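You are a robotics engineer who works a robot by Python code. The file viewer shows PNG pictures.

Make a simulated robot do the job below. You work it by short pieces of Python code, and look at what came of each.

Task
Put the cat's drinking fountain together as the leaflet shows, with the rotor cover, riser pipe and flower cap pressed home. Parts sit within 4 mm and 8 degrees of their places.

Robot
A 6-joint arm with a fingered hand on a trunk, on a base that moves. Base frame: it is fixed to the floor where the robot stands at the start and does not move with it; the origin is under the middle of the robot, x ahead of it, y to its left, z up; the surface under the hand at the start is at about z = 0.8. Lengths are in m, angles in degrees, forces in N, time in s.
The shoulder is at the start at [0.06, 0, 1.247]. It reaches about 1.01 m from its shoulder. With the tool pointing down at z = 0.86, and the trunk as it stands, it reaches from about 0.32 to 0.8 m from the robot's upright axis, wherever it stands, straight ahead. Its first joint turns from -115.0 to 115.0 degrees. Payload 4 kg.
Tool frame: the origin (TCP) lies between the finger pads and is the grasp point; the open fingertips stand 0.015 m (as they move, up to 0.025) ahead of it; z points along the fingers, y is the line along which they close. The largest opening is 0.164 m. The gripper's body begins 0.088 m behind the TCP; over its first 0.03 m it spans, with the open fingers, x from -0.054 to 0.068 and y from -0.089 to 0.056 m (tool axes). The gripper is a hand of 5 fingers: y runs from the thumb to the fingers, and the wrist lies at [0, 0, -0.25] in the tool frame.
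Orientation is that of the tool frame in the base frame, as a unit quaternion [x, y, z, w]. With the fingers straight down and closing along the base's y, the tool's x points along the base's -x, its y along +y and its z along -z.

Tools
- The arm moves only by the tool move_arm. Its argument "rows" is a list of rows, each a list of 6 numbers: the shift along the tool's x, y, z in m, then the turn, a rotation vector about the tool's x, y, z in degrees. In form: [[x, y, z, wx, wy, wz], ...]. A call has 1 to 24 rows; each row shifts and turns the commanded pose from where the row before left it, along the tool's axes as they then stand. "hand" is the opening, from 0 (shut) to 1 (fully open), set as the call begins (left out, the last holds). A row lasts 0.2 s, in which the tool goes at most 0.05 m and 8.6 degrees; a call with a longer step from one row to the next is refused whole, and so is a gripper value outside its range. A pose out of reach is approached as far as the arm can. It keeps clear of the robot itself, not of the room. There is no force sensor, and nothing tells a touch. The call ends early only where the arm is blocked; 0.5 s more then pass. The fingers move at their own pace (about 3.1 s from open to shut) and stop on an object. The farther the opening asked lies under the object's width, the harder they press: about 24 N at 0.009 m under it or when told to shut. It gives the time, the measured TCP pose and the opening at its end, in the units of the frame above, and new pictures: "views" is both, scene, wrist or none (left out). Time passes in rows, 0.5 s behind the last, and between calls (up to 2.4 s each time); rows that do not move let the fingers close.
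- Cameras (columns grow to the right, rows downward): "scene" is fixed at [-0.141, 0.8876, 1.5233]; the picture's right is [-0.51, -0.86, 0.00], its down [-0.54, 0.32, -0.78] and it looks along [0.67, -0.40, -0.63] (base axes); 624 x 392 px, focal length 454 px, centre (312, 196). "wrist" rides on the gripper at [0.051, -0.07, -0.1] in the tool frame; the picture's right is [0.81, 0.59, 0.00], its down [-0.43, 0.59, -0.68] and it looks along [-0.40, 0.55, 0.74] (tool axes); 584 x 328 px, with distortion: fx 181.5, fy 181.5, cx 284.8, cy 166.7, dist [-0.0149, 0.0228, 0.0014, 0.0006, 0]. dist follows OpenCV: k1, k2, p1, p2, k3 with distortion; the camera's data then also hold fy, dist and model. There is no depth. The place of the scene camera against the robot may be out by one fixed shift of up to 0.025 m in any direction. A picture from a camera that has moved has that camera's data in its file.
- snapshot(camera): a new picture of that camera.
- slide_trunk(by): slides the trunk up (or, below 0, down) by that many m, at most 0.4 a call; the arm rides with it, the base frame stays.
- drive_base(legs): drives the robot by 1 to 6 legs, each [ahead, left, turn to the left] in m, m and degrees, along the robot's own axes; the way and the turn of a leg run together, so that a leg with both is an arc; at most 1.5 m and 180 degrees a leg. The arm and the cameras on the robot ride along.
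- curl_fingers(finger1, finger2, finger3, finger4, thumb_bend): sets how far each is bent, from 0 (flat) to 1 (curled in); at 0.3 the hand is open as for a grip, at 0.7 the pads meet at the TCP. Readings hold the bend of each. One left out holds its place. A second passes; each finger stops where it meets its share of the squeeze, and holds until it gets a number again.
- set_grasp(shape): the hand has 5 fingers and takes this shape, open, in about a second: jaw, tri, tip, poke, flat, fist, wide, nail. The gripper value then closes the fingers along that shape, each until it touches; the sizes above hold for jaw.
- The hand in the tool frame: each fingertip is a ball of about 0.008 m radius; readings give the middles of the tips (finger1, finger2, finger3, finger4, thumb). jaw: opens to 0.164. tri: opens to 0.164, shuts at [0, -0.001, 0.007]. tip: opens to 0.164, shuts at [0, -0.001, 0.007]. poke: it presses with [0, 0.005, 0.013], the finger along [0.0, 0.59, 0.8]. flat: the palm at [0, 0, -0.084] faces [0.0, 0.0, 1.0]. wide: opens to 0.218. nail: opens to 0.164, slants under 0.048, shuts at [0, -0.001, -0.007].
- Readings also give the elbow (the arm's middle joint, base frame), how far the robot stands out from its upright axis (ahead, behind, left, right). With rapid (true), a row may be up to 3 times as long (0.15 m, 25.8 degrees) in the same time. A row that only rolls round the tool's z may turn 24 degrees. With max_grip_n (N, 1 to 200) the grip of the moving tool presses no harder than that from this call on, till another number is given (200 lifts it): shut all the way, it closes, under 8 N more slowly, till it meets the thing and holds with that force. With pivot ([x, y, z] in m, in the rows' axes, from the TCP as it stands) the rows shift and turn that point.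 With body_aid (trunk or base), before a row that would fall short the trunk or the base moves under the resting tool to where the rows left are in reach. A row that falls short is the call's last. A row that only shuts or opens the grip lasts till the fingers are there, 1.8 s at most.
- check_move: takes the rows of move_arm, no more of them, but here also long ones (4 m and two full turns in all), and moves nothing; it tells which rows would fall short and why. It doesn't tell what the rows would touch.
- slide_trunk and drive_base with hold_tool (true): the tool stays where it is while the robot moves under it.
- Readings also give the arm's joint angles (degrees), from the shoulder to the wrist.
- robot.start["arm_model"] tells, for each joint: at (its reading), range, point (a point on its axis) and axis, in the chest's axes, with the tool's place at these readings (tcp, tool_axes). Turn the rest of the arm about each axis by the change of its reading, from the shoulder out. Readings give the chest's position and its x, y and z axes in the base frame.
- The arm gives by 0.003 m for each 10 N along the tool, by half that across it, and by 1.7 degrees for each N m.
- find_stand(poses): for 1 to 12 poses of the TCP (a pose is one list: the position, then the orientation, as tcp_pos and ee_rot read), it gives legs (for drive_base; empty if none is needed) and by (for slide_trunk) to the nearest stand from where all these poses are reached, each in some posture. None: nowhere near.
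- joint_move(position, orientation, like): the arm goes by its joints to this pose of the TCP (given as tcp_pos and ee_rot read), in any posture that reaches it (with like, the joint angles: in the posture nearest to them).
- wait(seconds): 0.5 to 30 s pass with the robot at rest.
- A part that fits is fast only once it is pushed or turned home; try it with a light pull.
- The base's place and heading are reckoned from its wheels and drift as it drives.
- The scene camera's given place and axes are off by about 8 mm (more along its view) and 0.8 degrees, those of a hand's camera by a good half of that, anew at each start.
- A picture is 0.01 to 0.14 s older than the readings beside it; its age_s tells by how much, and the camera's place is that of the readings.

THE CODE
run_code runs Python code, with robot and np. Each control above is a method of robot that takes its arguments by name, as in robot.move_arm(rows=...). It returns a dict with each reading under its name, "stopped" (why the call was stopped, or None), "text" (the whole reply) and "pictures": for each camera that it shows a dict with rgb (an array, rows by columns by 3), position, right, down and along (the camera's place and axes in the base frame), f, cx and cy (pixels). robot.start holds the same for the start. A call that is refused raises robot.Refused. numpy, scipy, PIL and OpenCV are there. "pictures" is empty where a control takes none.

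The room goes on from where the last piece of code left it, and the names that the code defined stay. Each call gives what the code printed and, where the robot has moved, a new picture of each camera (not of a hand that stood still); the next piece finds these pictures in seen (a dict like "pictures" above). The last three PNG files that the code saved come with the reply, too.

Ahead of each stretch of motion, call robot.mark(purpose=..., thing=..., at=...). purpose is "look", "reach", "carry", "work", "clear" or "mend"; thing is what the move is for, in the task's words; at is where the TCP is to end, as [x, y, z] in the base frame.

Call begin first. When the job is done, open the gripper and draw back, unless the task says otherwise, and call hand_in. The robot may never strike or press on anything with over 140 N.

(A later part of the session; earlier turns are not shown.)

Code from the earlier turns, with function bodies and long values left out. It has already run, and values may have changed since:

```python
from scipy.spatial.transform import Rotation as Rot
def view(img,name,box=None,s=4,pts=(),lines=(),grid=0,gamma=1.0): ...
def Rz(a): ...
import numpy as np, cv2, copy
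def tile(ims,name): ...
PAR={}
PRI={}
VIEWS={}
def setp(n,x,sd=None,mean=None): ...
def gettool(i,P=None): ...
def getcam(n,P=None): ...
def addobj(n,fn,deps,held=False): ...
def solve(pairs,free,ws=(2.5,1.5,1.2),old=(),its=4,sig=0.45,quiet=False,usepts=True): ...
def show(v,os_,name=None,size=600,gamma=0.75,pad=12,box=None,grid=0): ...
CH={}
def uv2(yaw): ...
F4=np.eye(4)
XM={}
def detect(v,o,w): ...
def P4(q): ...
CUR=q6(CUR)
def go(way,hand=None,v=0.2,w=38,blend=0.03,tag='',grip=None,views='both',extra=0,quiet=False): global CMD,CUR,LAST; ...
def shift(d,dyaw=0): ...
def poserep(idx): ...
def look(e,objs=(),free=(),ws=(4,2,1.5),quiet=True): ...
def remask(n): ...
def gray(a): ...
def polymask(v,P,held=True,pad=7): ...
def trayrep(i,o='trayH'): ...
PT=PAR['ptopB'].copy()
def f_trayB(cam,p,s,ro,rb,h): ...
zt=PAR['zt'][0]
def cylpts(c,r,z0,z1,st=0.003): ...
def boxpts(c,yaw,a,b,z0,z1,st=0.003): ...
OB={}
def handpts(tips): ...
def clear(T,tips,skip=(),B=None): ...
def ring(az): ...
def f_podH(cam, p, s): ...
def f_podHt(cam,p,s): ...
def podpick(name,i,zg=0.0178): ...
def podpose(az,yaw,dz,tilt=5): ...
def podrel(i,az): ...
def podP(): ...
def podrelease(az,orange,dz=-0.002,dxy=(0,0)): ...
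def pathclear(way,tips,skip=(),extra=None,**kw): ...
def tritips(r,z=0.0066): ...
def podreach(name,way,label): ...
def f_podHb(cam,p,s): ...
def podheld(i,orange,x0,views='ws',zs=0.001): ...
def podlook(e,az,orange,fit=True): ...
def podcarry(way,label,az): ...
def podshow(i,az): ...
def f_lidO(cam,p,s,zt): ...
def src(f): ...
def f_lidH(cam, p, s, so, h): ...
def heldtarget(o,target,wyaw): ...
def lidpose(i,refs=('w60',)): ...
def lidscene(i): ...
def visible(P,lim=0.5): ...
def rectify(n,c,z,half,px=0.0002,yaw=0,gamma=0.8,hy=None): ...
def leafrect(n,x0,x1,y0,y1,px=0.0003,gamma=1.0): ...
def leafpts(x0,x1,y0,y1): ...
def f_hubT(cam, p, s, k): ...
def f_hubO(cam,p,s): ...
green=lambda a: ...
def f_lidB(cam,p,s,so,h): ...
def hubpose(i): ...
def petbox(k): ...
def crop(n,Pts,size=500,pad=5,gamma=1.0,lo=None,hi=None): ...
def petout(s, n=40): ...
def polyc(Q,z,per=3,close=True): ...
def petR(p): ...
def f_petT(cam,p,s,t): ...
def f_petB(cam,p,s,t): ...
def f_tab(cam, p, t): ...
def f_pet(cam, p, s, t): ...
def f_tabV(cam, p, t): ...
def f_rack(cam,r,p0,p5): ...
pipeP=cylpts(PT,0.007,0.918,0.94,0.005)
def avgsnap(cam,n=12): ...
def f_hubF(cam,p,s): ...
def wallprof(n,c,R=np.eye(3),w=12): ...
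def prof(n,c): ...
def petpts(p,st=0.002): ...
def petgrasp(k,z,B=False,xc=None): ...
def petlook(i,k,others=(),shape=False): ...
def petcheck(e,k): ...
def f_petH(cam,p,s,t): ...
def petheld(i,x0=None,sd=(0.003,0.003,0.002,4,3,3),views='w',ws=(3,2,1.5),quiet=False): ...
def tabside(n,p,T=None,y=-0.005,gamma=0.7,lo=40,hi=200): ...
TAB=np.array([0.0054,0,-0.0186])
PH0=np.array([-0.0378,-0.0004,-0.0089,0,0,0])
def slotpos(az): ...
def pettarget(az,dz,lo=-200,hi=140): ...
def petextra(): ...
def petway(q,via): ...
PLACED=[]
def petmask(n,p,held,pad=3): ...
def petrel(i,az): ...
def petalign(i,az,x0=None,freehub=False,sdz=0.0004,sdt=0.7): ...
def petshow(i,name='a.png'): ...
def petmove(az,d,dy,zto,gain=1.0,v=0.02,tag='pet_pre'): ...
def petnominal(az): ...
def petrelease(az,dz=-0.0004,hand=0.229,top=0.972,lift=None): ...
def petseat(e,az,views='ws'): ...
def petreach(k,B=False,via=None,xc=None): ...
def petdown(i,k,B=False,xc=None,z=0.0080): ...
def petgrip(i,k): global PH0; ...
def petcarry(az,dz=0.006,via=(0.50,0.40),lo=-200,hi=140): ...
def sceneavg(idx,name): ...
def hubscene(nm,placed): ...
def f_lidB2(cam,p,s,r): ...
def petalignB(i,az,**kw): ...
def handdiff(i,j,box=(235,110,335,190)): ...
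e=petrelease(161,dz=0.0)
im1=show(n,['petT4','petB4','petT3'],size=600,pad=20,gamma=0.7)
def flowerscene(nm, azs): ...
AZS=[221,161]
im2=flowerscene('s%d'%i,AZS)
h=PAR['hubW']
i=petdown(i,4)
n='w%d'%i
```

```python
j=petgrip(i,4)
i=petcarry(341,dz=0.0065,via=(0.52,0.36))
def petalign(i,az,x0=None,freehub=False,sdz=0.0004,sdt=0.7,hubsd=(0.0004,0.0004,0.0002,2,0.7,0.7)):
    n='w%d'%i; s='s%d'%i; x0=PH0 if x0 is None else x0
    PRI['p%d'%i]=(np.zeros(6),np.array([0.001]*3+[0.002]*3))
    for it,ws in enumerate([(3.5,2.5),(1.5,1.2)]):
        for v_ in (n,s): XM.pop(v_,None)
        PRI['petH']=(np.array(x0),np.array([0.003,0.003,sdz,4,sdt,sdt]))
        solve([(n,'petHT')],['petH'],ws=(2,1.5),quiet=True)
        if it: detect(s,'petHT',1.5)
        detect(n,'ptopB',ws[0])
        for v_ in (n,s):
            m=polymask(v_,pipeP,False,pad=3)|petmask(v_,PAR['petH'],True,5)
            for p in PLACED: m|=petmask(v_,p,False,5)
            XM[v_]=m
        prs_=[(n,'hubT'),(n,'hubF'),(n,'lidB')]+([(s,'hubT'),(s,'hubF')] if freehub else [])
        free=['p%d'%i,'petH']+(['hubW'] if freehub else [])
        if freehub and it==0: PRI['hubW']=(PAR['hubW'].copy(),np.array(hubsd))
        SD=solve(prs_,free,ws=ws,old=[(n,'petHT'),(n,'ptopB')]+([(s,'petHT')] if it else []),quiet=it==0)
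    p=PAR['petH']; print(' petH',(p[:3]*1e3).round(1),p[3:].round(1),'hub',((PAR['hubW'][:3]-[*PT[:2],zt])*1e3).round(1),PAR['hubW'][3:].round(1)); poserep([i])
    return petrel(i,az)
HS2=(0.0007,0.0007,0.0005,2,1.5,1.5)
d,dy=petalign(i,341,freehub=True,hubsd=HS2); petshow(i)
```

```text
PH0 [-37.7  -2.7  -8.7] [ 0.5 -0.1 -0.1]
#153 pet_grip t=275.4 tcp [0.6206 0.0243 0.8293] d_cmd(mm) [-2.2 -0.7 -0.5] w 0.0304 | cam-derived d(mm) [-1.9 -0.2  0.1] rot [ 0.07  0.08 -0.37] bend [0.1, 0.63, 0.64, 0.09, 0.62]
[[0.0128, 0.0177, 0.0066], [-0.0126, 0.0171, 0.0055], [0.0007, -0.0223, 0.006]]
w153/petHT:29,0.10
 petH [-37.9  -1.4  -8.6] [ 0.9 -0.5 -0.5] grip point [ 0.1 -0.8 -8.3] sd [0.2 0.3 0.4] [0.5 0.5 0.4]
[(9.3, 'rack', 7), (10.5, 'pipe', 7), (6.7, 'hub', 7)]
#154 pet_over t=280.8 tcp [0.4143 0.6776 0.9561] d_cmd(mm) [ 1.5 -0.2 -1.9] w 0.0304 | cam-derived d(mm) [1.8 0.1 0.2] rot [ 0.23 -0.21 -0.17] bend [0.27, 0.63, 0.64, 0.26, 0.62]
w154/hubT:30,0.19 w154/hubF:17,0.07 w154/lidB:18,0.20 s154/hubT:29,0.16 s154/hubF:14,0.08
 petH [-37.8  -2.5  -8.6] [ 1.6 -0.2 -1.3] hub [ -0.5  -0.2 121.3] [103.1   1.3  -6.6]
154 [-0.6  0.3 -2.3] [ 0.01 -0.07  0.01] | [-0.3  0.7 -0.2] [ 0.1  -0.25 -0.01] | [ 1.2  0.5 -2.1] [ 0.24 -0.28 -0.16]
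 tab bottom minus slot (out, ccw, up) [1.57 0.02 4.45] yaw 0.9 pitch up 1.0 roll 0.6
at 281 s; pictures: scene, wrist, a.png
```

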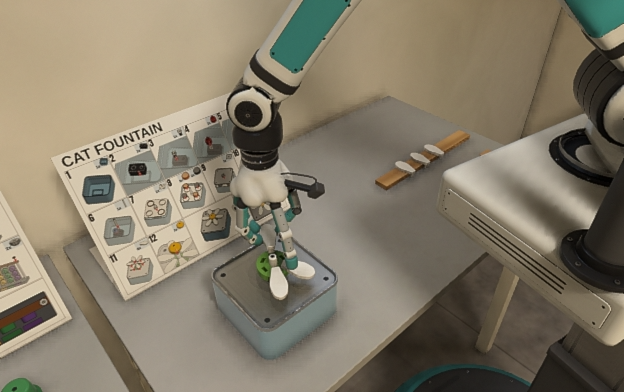

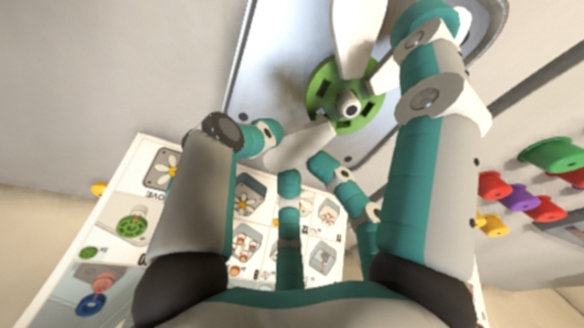

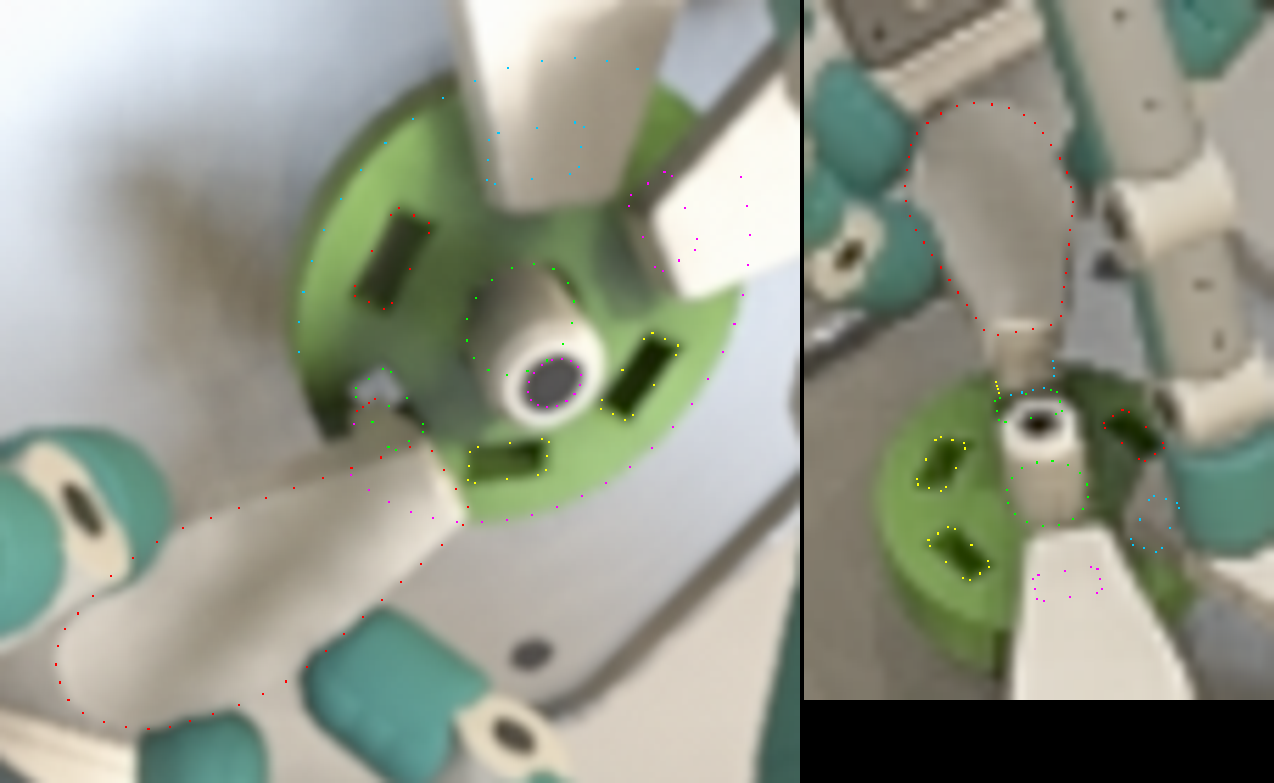

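```python
PG=np.array([-0.0379,-0.0014,-0.0086,0.9,-0.5,-0.5]); PN=PAR['petH'].copy()
PAR['petH']=PG.copy()
ims=[show('w%d'%k,['petHT','petHB','tabH'],size=650,box=(255,105,350,180),gamma=1.0) for k in (153,154)]+[show('s154',['petHT','tabH'],size=500,pad=8)]
tile(ims,'a.png'); PAR['petH']=PN
```

```text
at 281 s; pictures: a.png
```

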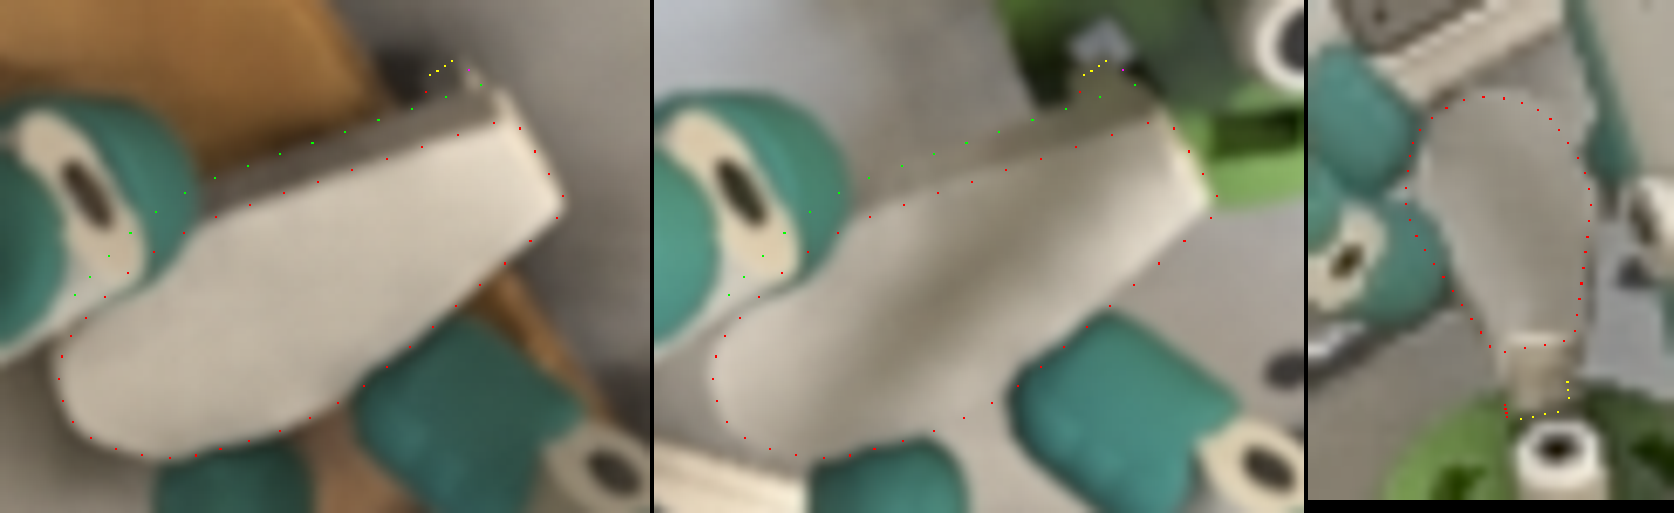

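```python
PH0=PAR['petH'].copy(); PH0[4:]*=0.6
e=petmove(341,d,0,0.002,0.8)
i=look(e); d,dy=petalign(i,341,freehub=True); petshow(i)
```

```text
#155 pet_pre t=281.3 tcp [0.4124 0.6779 0.9548] d_cmd(mm) [ 0.8 -0.3 -0.8] w 0.0304 | cam-derived d(mm) [ 1.2  0.4 -1.3] rot [ 0.05 -0.2  -0.12] bend [0.27, 0.63, 0.64, 0.26, 0.62]
w155/hubT:28,0.21 w155/hubF:18,0.16 w155/lidB:17,0.21 s155/hubT:29,0.13 s155/hubF:14,0.11
 petH [-38.   -2.4  -8.6] [ 1.3 -0.2 -1.5] hub [ -0.8  -0.2 121.4] [103.3   1.8  -6.8]
155 [-0.5 -1.   0.5] [-0.04 -0.01  0.05] | [-0.1 -0.3 -0. ] [-0.13 -0.19  0.09] | [ 0.7 -0.6 -0.8] [ 0.01 -0.22 -0.06]
 tab bottom minus slot (out, ccw, up) [ 0.29 -1.14  3.14] yaw 0.6 pitch up 1.2 roll 0.3
at 281 s; pictures: scene, wrist, a.png
```

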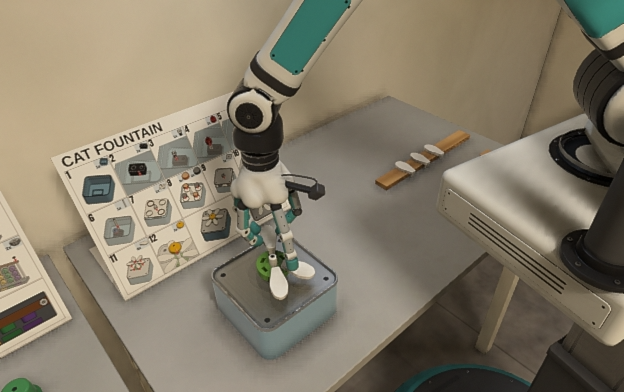

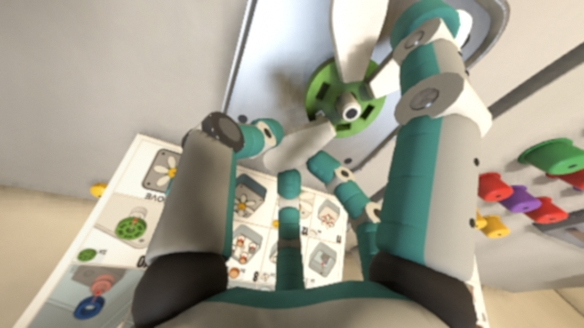

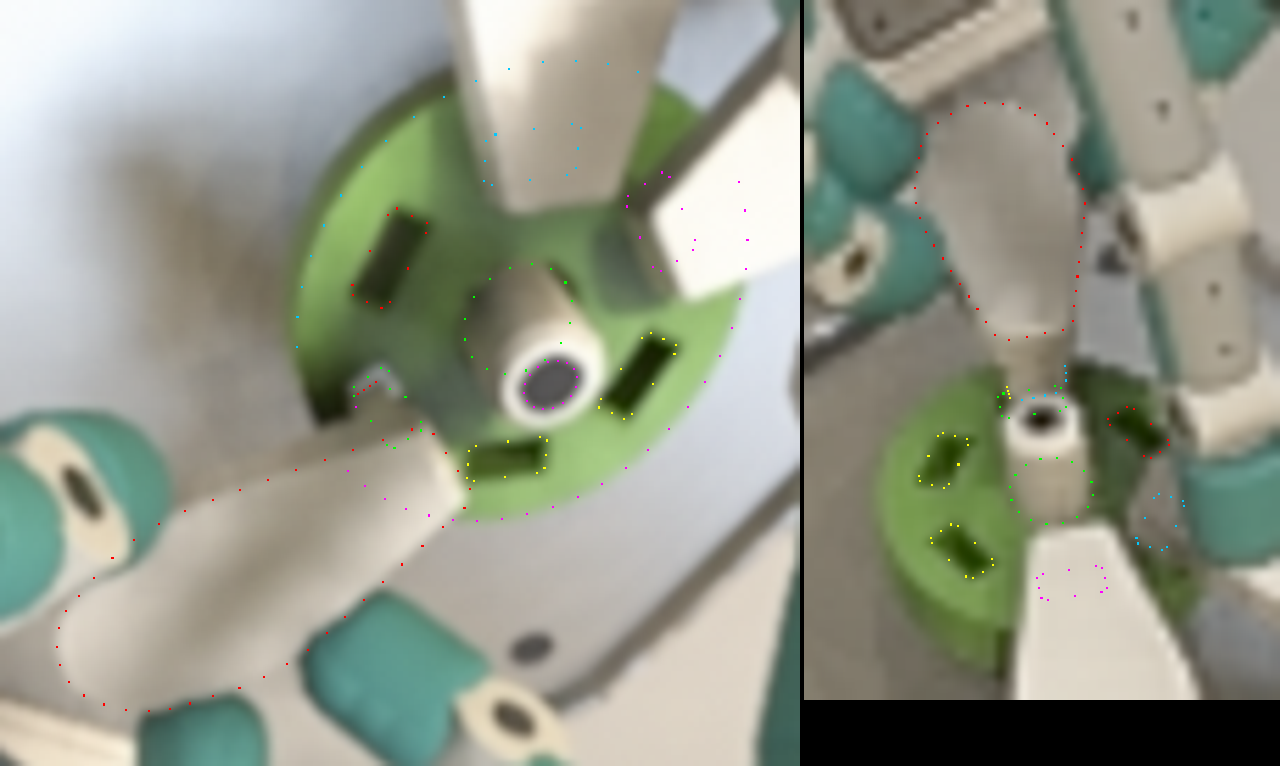

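```python
e=petmove(341,d,0,0.0010,0.7); e['contact']=True
i=look(e); d,dy=petalign(i,341,freehub=True); petshow(i)
```

```text
#156 pet_pre t=281.9 tcp [0.4131 0.6794 0.9518] d_cmd(mm) [ 1.5  0.4 -1.6] w 0.0305 | cam-derived d(mm) [ 1.5 -0.1 -1.9] rot [ 0.04 -0.23 -0.19] bend [0.27, 0.64, 0.64, 0.26, 0.62]
w156/hubT:27,0.24 w156/hubF:17,0.12 w156/lidB:16,0.18 s156/hubT:27,0.14 s156/hubF:13,0.13
 petH [-37.9  -2.7  -8.4] [ 1.6 -0.2 -1.4] hub [ -0.7  -0.2 121.4] [103.3   1.7  -6.9]
156 [-0.4  0.7  0.6] [ 0.02 -0.03  0.04] | [-0.4  0.2  0.3] [-0.06 -0.12 -0.  ] | [ 1.1  0.6 -1.4] [ 0.06 -0.26 -0.16]
 tab bottom minus slot (out, ccw, up) [0.13 0.69 0.54] yaw 0.8 pitch up 1.1 roll 0.4
at 282 s; pictures: scene, wrist, a.png
```

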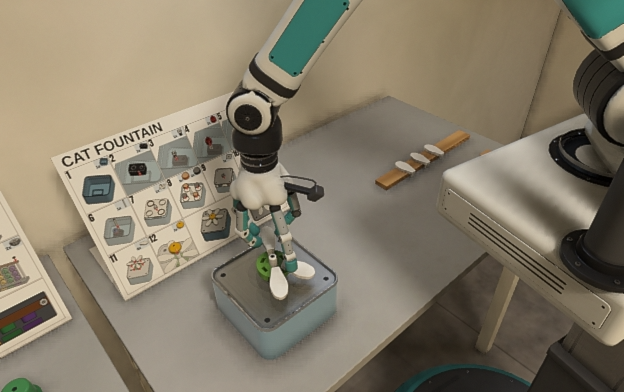

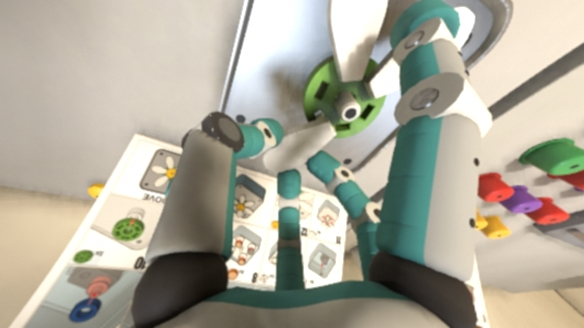

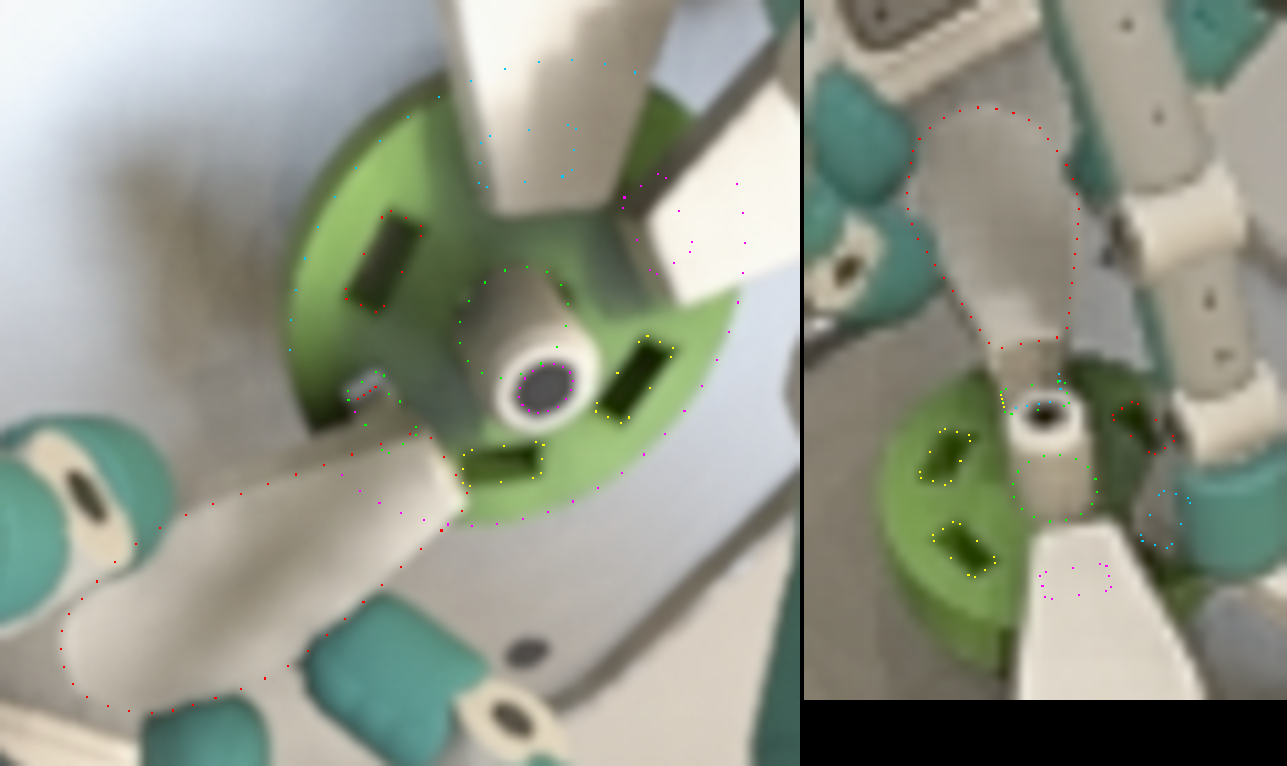

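```python
s,a=slotpos(341); c=Rz(a)@[0,-0.00045,0]
e=go([shift(c+[0,0,-0.001]),shift(c+[0,0,-0.0042])],v=0.01,blend=0.0005,tag='pet_in1',extra=1); e['contact']=True
i=look(e); d,dy=petalign(i,341,freehub=True,sdz=0.001,sdt=2,hubsd=(0.001,0.001,0.001,3,4,4)); petshow(i)
```

```text
#157 pet_in1 t=283.1 tcp [0.4146 0.6788 0.9489] d_cmd(mm) [ 3.1  0.2 -0.3] w 0.0310 | cam-derived d(mm) [2.8 0.5 0.8] rot [ 0.12 -0.29 -0.15] bend [0.27, 0.64, 0.64, 0.26, 0.62]
w157/hubT:28,0.19 w157/hubF:18,0.12 w157/lidB:11,0.12 s157/hubT:26,0.15 s157/hubF:12,0.12
 petH [-38.1  -2.7  -7.9] [ 1.9 -0.4 -0.2] hub [ -0.3   0.1 120.8] [103.9   1.5  -4.3]
157 [-1.1 -0.4 -1. ] [-0.03  0.02  0.04] | [-1.3 -0.1  0.1] [-0.04 -0.12  0.05] | [ 1.7  0.1 -0.2] [ 0.08 -0.27 -0.11]
 tab bottom minus slot (out, ccw, up) [-0.09 -0.76 -0.67] yaw 0.6 pitch up -0.1 roll 0.3
at 283 s; pictures: scene, wrist, a.png
```

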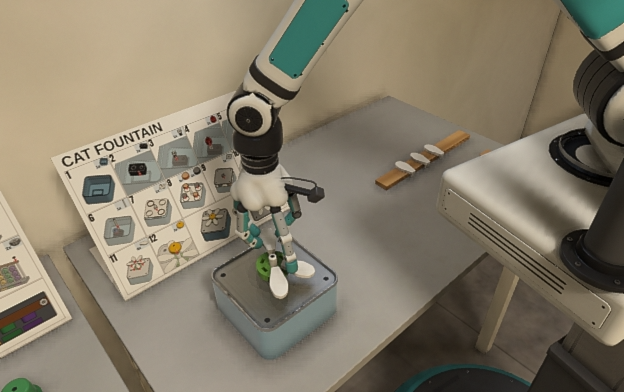

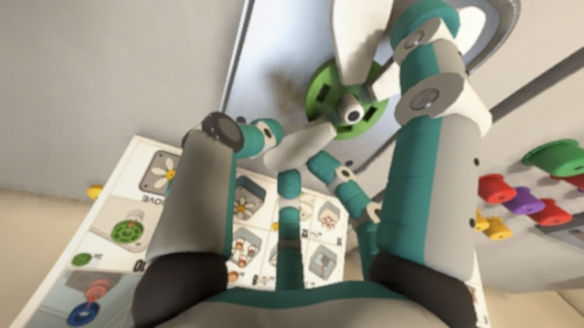

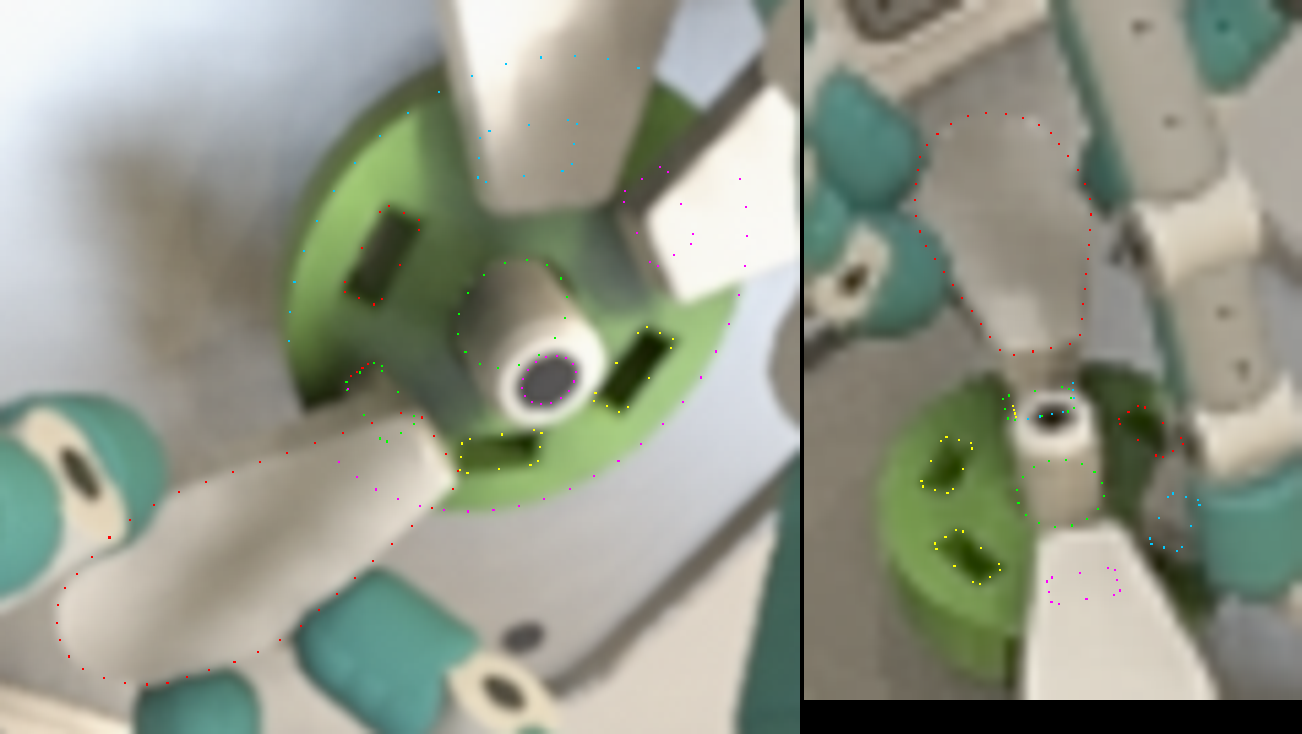

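```python
PH0=PAR['petH'].copy()
s,a=slotpos(341); c=Rz(a)@[0,0.0006,0]
e=go([shift(c)],v=0.01,tag='pet_in1b',extra=1); e['contact']=True
i=look(e); d,dy=petalign(i,341,freehub=True,sdz=0.0007,sdt=1.5,hubsd=(0.001,0.001,0.001,3,4,4)); petshow(i)
```

```text
#158 pet_in1b t=283.7 tcp [0.4125 0.6781 0.9486] d_cmd(mm) [ 0.8 -1.1 -0.6] w 0.0310 | cam-derived d(mm) [1.8 1.1 0.1] rot [ 0.01 -0.24 -0.16] bend [0.27, 0.64, 0.64, 0.26, 0.62]
w158/hubT:27,0.23 w158/hubF:17,0.11 w158/lidB:10,0.18 s158/hubT:25,0.15 s158/hubF:12,0.16
 petH [-38.1  -3.   -7.7] [ 2.1 -1.  -0.1] hub [ -0.8   0.3 120.9] [104.1   1.2  -4.1]
158 [-1.1 -1.  -0.3] [-0.02 -0.03  0.04] | [-0.2  1.2  0.5] [-0.13 -0.13  0.04] | [ 0.6  0.1 -0.2] [-0.01 -0.27 -0.12]
 tab bottom minus slot (out, ccw, up) [-0.61 -1.08 -0.45] yaw 0.6 pitch up -0.2 roll -0.5
at 284 s; pictures: scene, wrist, a.png
```

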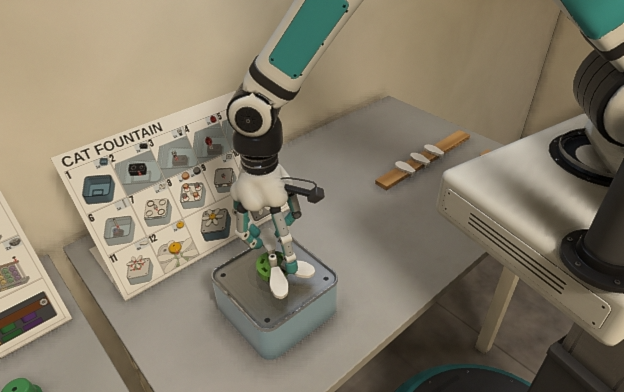

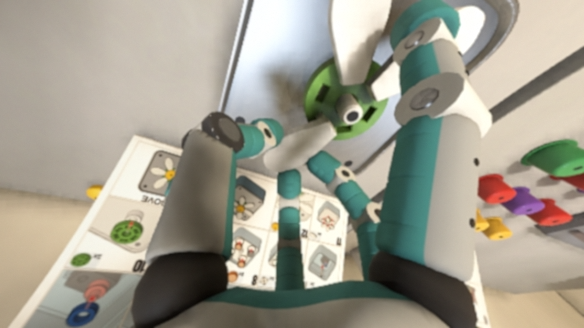

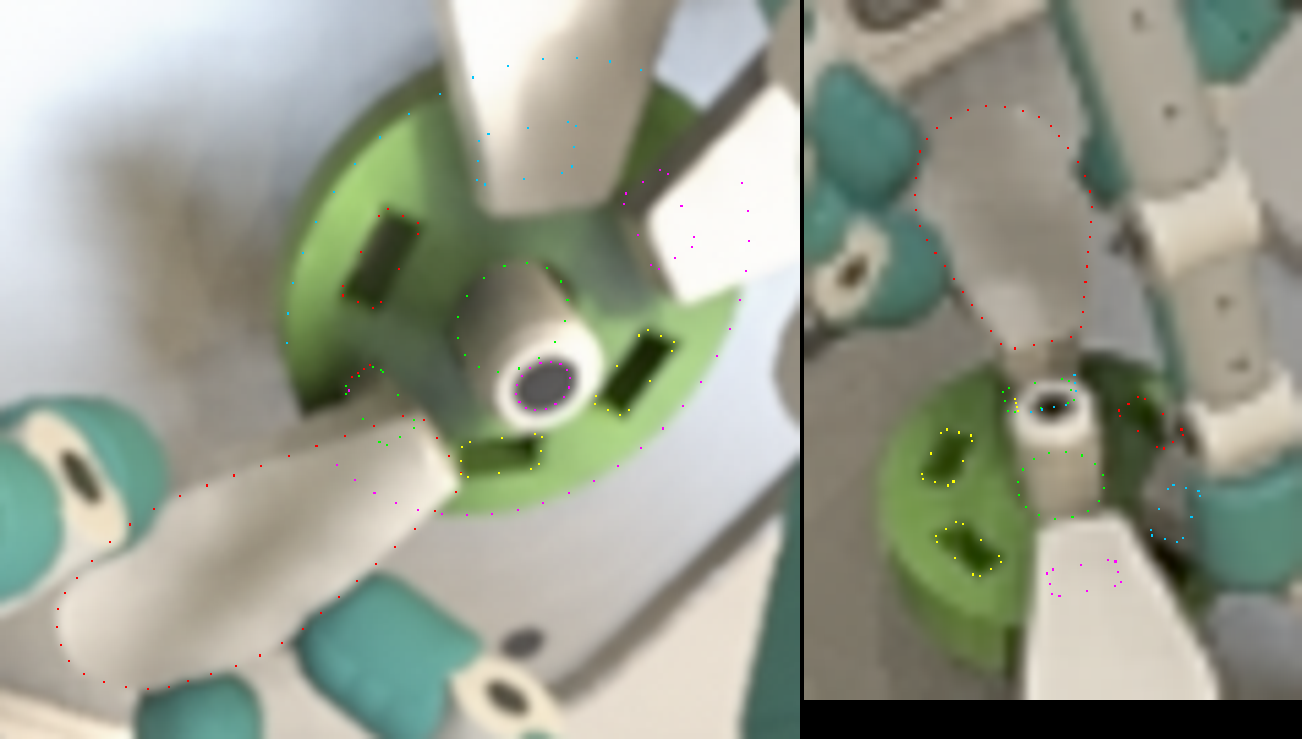

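```python
for k,cn in (('w','wrist'),('s','scene')): VIEWS[k+'158']['cam'].rgb=avgsnap(cn,16)
def zoom(n,box,s,lo,hi,g=0.8):
    a=np.asarray(getcam(n).rgb,float); a=(np.clip((a-lo)/(hi-lo),0,1)**g*255).astype(np.uint8); return view(a,None,box,s)
tile([zoom('w%d'%k,(306,104,342,140),11,20,150) for k in (154,155,156,158)],'a.png')
tile([zoom('s%d'%k,(258,232,288,266),13,20,200) for k in (154,155,156,158)],'b.png')
# motion of the petal in the hand, from its root corner
def lkdiff(i,j,box):
    A=gray(getcam('w%d'%i).rgb).astype(np.float32); B=gray(getcam('w%d'%j).rgb).astype(np.float32); x0,y0,x1,y1=box
    return np.round(cv2.phaseCorrelate(A[y0:y1,x0:x1].copy(),B[y0:y1,x0:x1].copy(),cv2.createHanningWindow((x1-x0,y1-y0),cv2.CV_32F))[0],2)
tile([zoom('w%d'%k,(255,112,345,178),4.4,40,240,1) for k in (154,155,156,158)],'c.png')
```

```text
at 284 s; pictures: a.png, b.png, c.png
```

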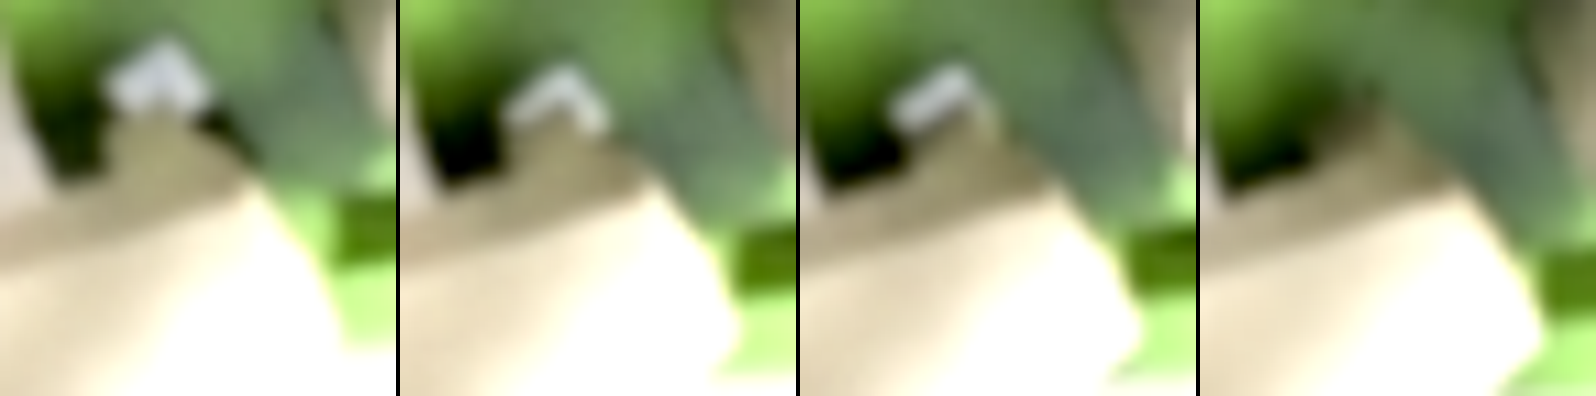

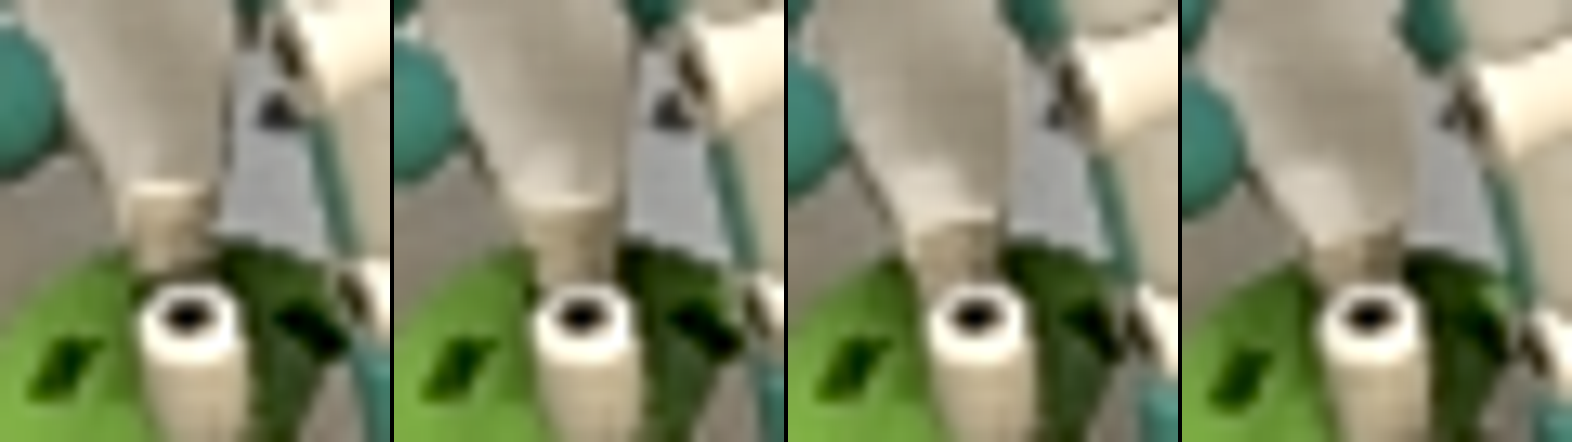

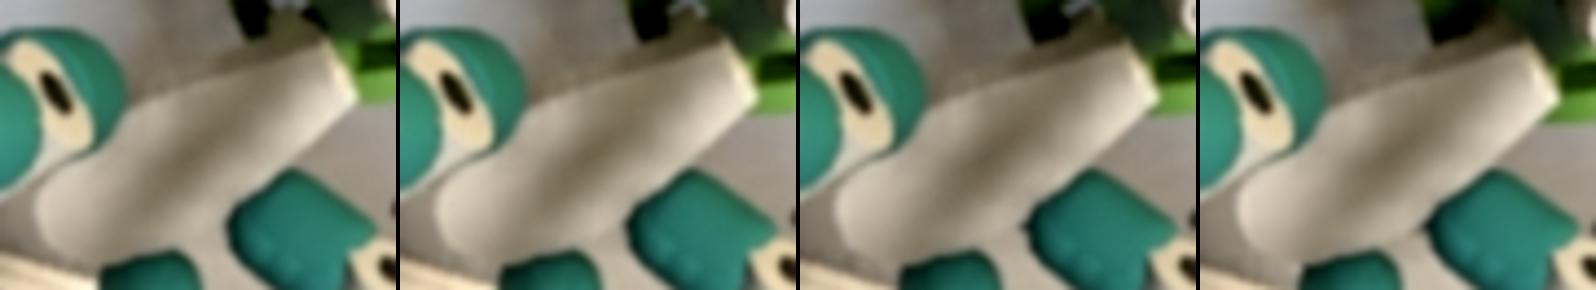

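```python
s,a=slotpos(341); c=Rz(a)@[0.0004,0.0011,0]
e=go([shift(c)],v=0.004,tag='pet_in1c',extra=1); e['contact']=True
PH0=np.array([-0.038,-0.0026,-0.0083,1.6,-0.3,-0.7])
i=look(e); d,dy=petalign(i,341,freehub=True,sdz=0.0005,sdt=1.0,hubsd=(0.001,0.001,0.001,3,4,4)); petshow(i)
tile([zoom('w%d'%k,(306,104,342,140),11,20,150) for k in (156,158,i)],'b.png')
```

```text
#159 pet_in1c t=284.4 tcp [0.4143 0.679  0.9497] d_cmd(mm) [ 1.9 -1.1  0.5] w 0.0307 | cam-derived d(mm) [1.3 0.4 0.4] rot [ 0.1  -0.22 -0.15] bend [0.27, 0.63, 0.64, 0.26, 0.62]
w159/hubT:29,0.25 w159/hubF:17,0.11 w159/lidB:14,0.13 s159/hubT:26,0.13 s159/hubF:12,0.16
 petH [-38.   -2.4  -8.2] [ 1.8 -0.5 -0.7] hub [ -1.    0.2 121. ] [104.4   1.8  -5.2]
159 [-0.6 -0.9 -0.7] [-0.05 -0.03  0.05] | [-1.2  0.6 -0.8] [-0.07 -0.1   0.05] | [ 0.8 -0.5 -0.3] [ 0.05 -0.24 -0.1 ]
 tab bottom minus slot (out, ccw, up) [ 0.56  0.15 -1.55] yaw -0.1 pitch up 0.4 roll 0.1
at 284 s; pictures: scene, wrist, a.png, b.png
```

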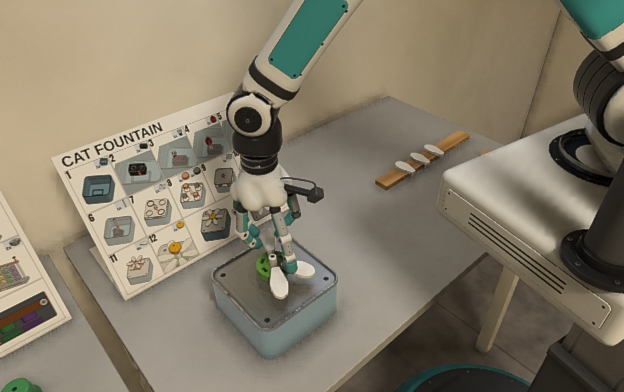

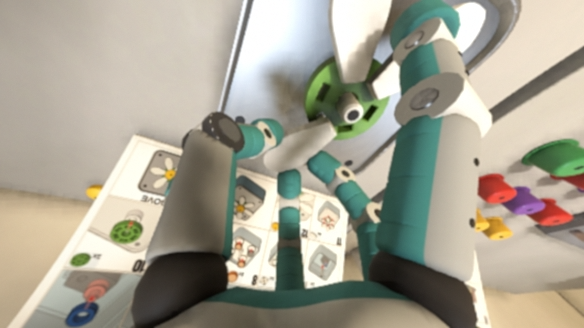

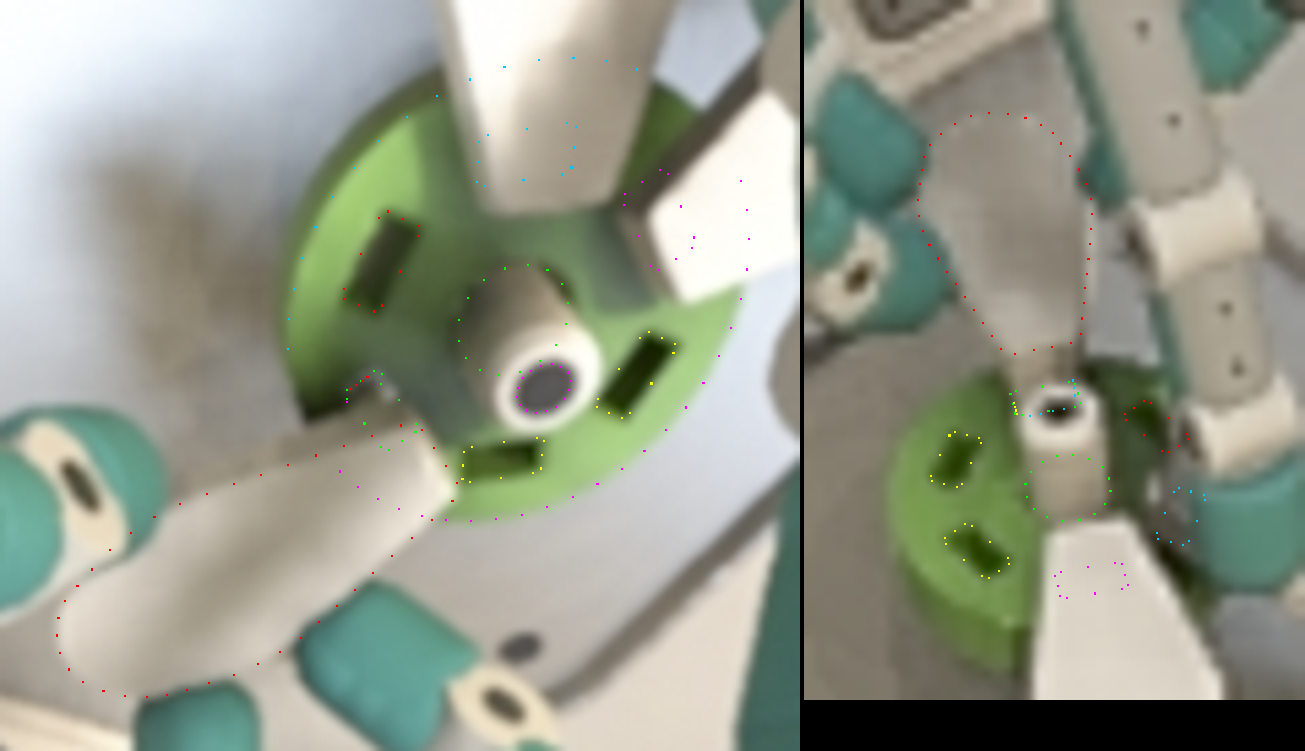

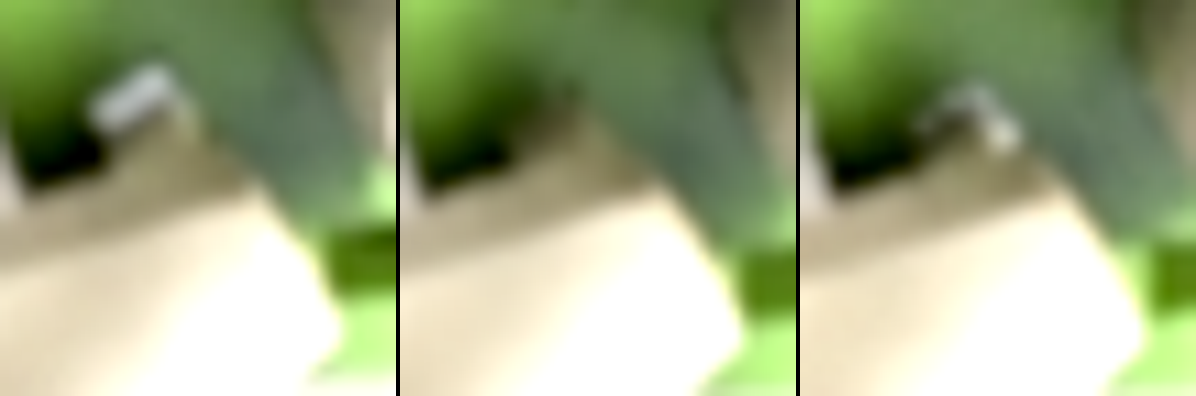

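```python
s,a=slotpos(341); c=Rz(a)@[-0.0001,0,-0.005]
e=go([shift(c)],v=0.012,tag='pet_in2',extra=1); e['contact']=True
i=look(e); d,dy=petalign(i,341,freehub=True,sdz=0.0007,sdt=1.5,hubsd=(0.001,0.001,0.001,3,4,4)); petshow(i)
```

```text
#160 pet_in2 t=285.7 tcp [0.4148 0.6806 0.9422] d_cmd(mm) [ 2.5  0.5 -2. ] w 0.0307 | cam-derived d(mm) [ 2.9  1.3 -1.1] rot [ 0.13 -0.2  -0.07] bend [0.27, 0.63, 0.64, 0.26, 0.62]
w160/hubT:27,0.18 w160/hubF:16,0.13 w160/lidB:12,0.14 s160/hubT:22,0.13 s160/hubF:11,0.14
 petH [-37.9  -2.5  -8.1] [ 2.  -0.8 -0.3] hub [ -0.4   0.6 120.4] [105.4   1.   -3.1]
160 [-1.3 -0.7  0. ] [-0.04  0.02  0.02] | [-0.9  0.1  1. ] [-0.03 -0.04  0.1 ] | [ 1.6  0.5 -1.1] [ 0.1  -0.18 -0.05]
 tab bottom minus slot (out, ccw, up) [ 0.47  0.28 -5.94] yaw -0.8 pitch up -0.1 roll -0.2
at 286 s; pictures: scene, wrist, a.png
```

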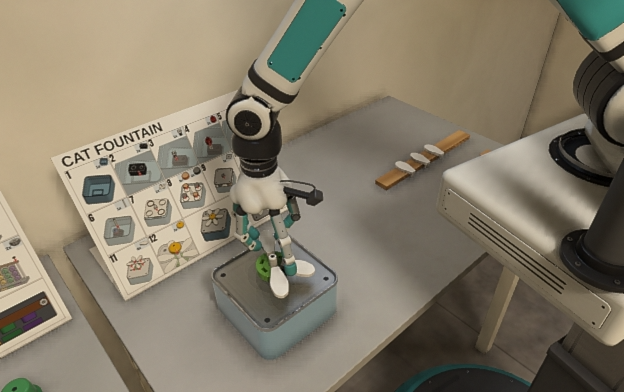

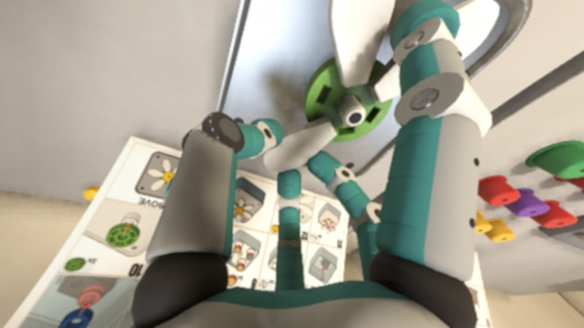

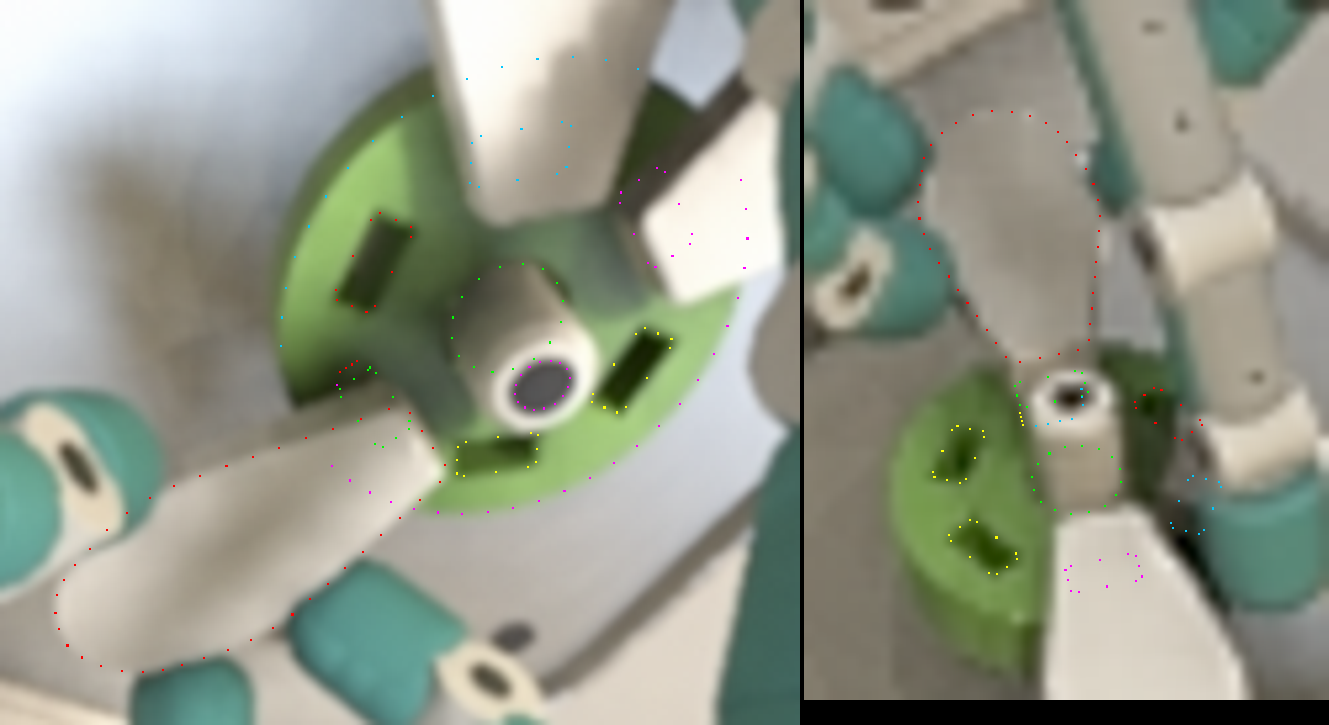

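```python
def petfinal(i,az,hubyaw=None,pitch=-2.0,depth=0.0106,cen=None):
    # command that takes the held petal to its seat on a level hub
    h=PAR['hubW']; hy=h[3] if hubyaw is None else hubyaw; a=hy+60*np.round((az-hy)/60); u,v=uv2(a)
    c=np.r_[h[:2] if cen is None else cen,0.9205]; Rw=Rot.from_rotvec(-v*pitch,degrees=True).as_matrix()@Rz(a)
    p=PAR['petH']; Rh=Rw@petR(p).T; top=np.array([TAB[0],0,TAB[2]+depth]); P_=c+u*PAR['slotS'][0]-Rh@(p[:3]+petR(p)@top)
    T=gettool(i)@F4; dR=Rh@T[:3,:3].T; Rc=dR@(P4(CUR)@F4)[:3,:3]; yw=np.degrees(np.arctan2(Rc[1,0],Rc[0,0])); yw+=360*np.round((CUR[3]-yw)/360)
    tl=Rot.from_matrix(Rc@Rz(yw).T).as_rotvec(degrees=True); er=T[:3,3]-CUR[:3]
    q=np.r_[P_-er*[1,1,0.6],yw+tl[2],tl[:2]]; print(' move',((q-CUR)[:3]*1e3).round(1),(q-CUR)[3:].round(1)); return q
q=petfinal(i,341,hubyaw=102.0,cen=PT[:2]+[-0.0002,0.0002])
e=go([q],v=0.012,w=6,tag='pet_in3',extra=1); e['contact']=True
i=look(e); PAR['hubW'][:]=[*PT[:2],0.9205,102.5,0,0]; d,dy=petalign(i,341,freehub=True,sdz=0.0007,sdt=1.5,hubsd=(0.001,0.001,0.001,3,3,3)); petshow(i)
```

```text
move [-0.5 -3.4 -8.3] [-2.6  0.8  1.8]
#161 pet_in3 t=287.2 tcp [0.4133 0.6775 0.9351] d_cmd(mm) [ 1.6  0.8 -0.8] w 0.0299 | cam-derived d(mm) [3.3 0.6 0.7] rot [ 0.18 -0.13 -0.03] bend [0.27, 0.63, 0.63, 0.26, 0.62]
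w161/hubT:23,0.12 w161/hubF:18,0.09 w161/lidB:13,0.22 s161/hubT:22,0.15 s161/hubF:12,0.09
 petH [-37.4  -1.7  -8.1] [ 1.7 -0.8  0.7] hub [ -0.7   0.4 119.9] [102.7   0.5   0.1]
161 [-2.  -0.  -0.5] [ 0.02  0.02 -0.  ] | [-0.3 -0.2  1. ] [ 0.02 -0.13 -0.09] | [1.3 0.6 0.2] [ 0.19 -0.11 -0.03]
 tab bottom minus slot (out, ccw, up) [ -0.03   0.38 -10.42] yaw -1.0 pitch up -3.1 roll 0.1
at 287 s; pictures: scene, wrist, a.png
```

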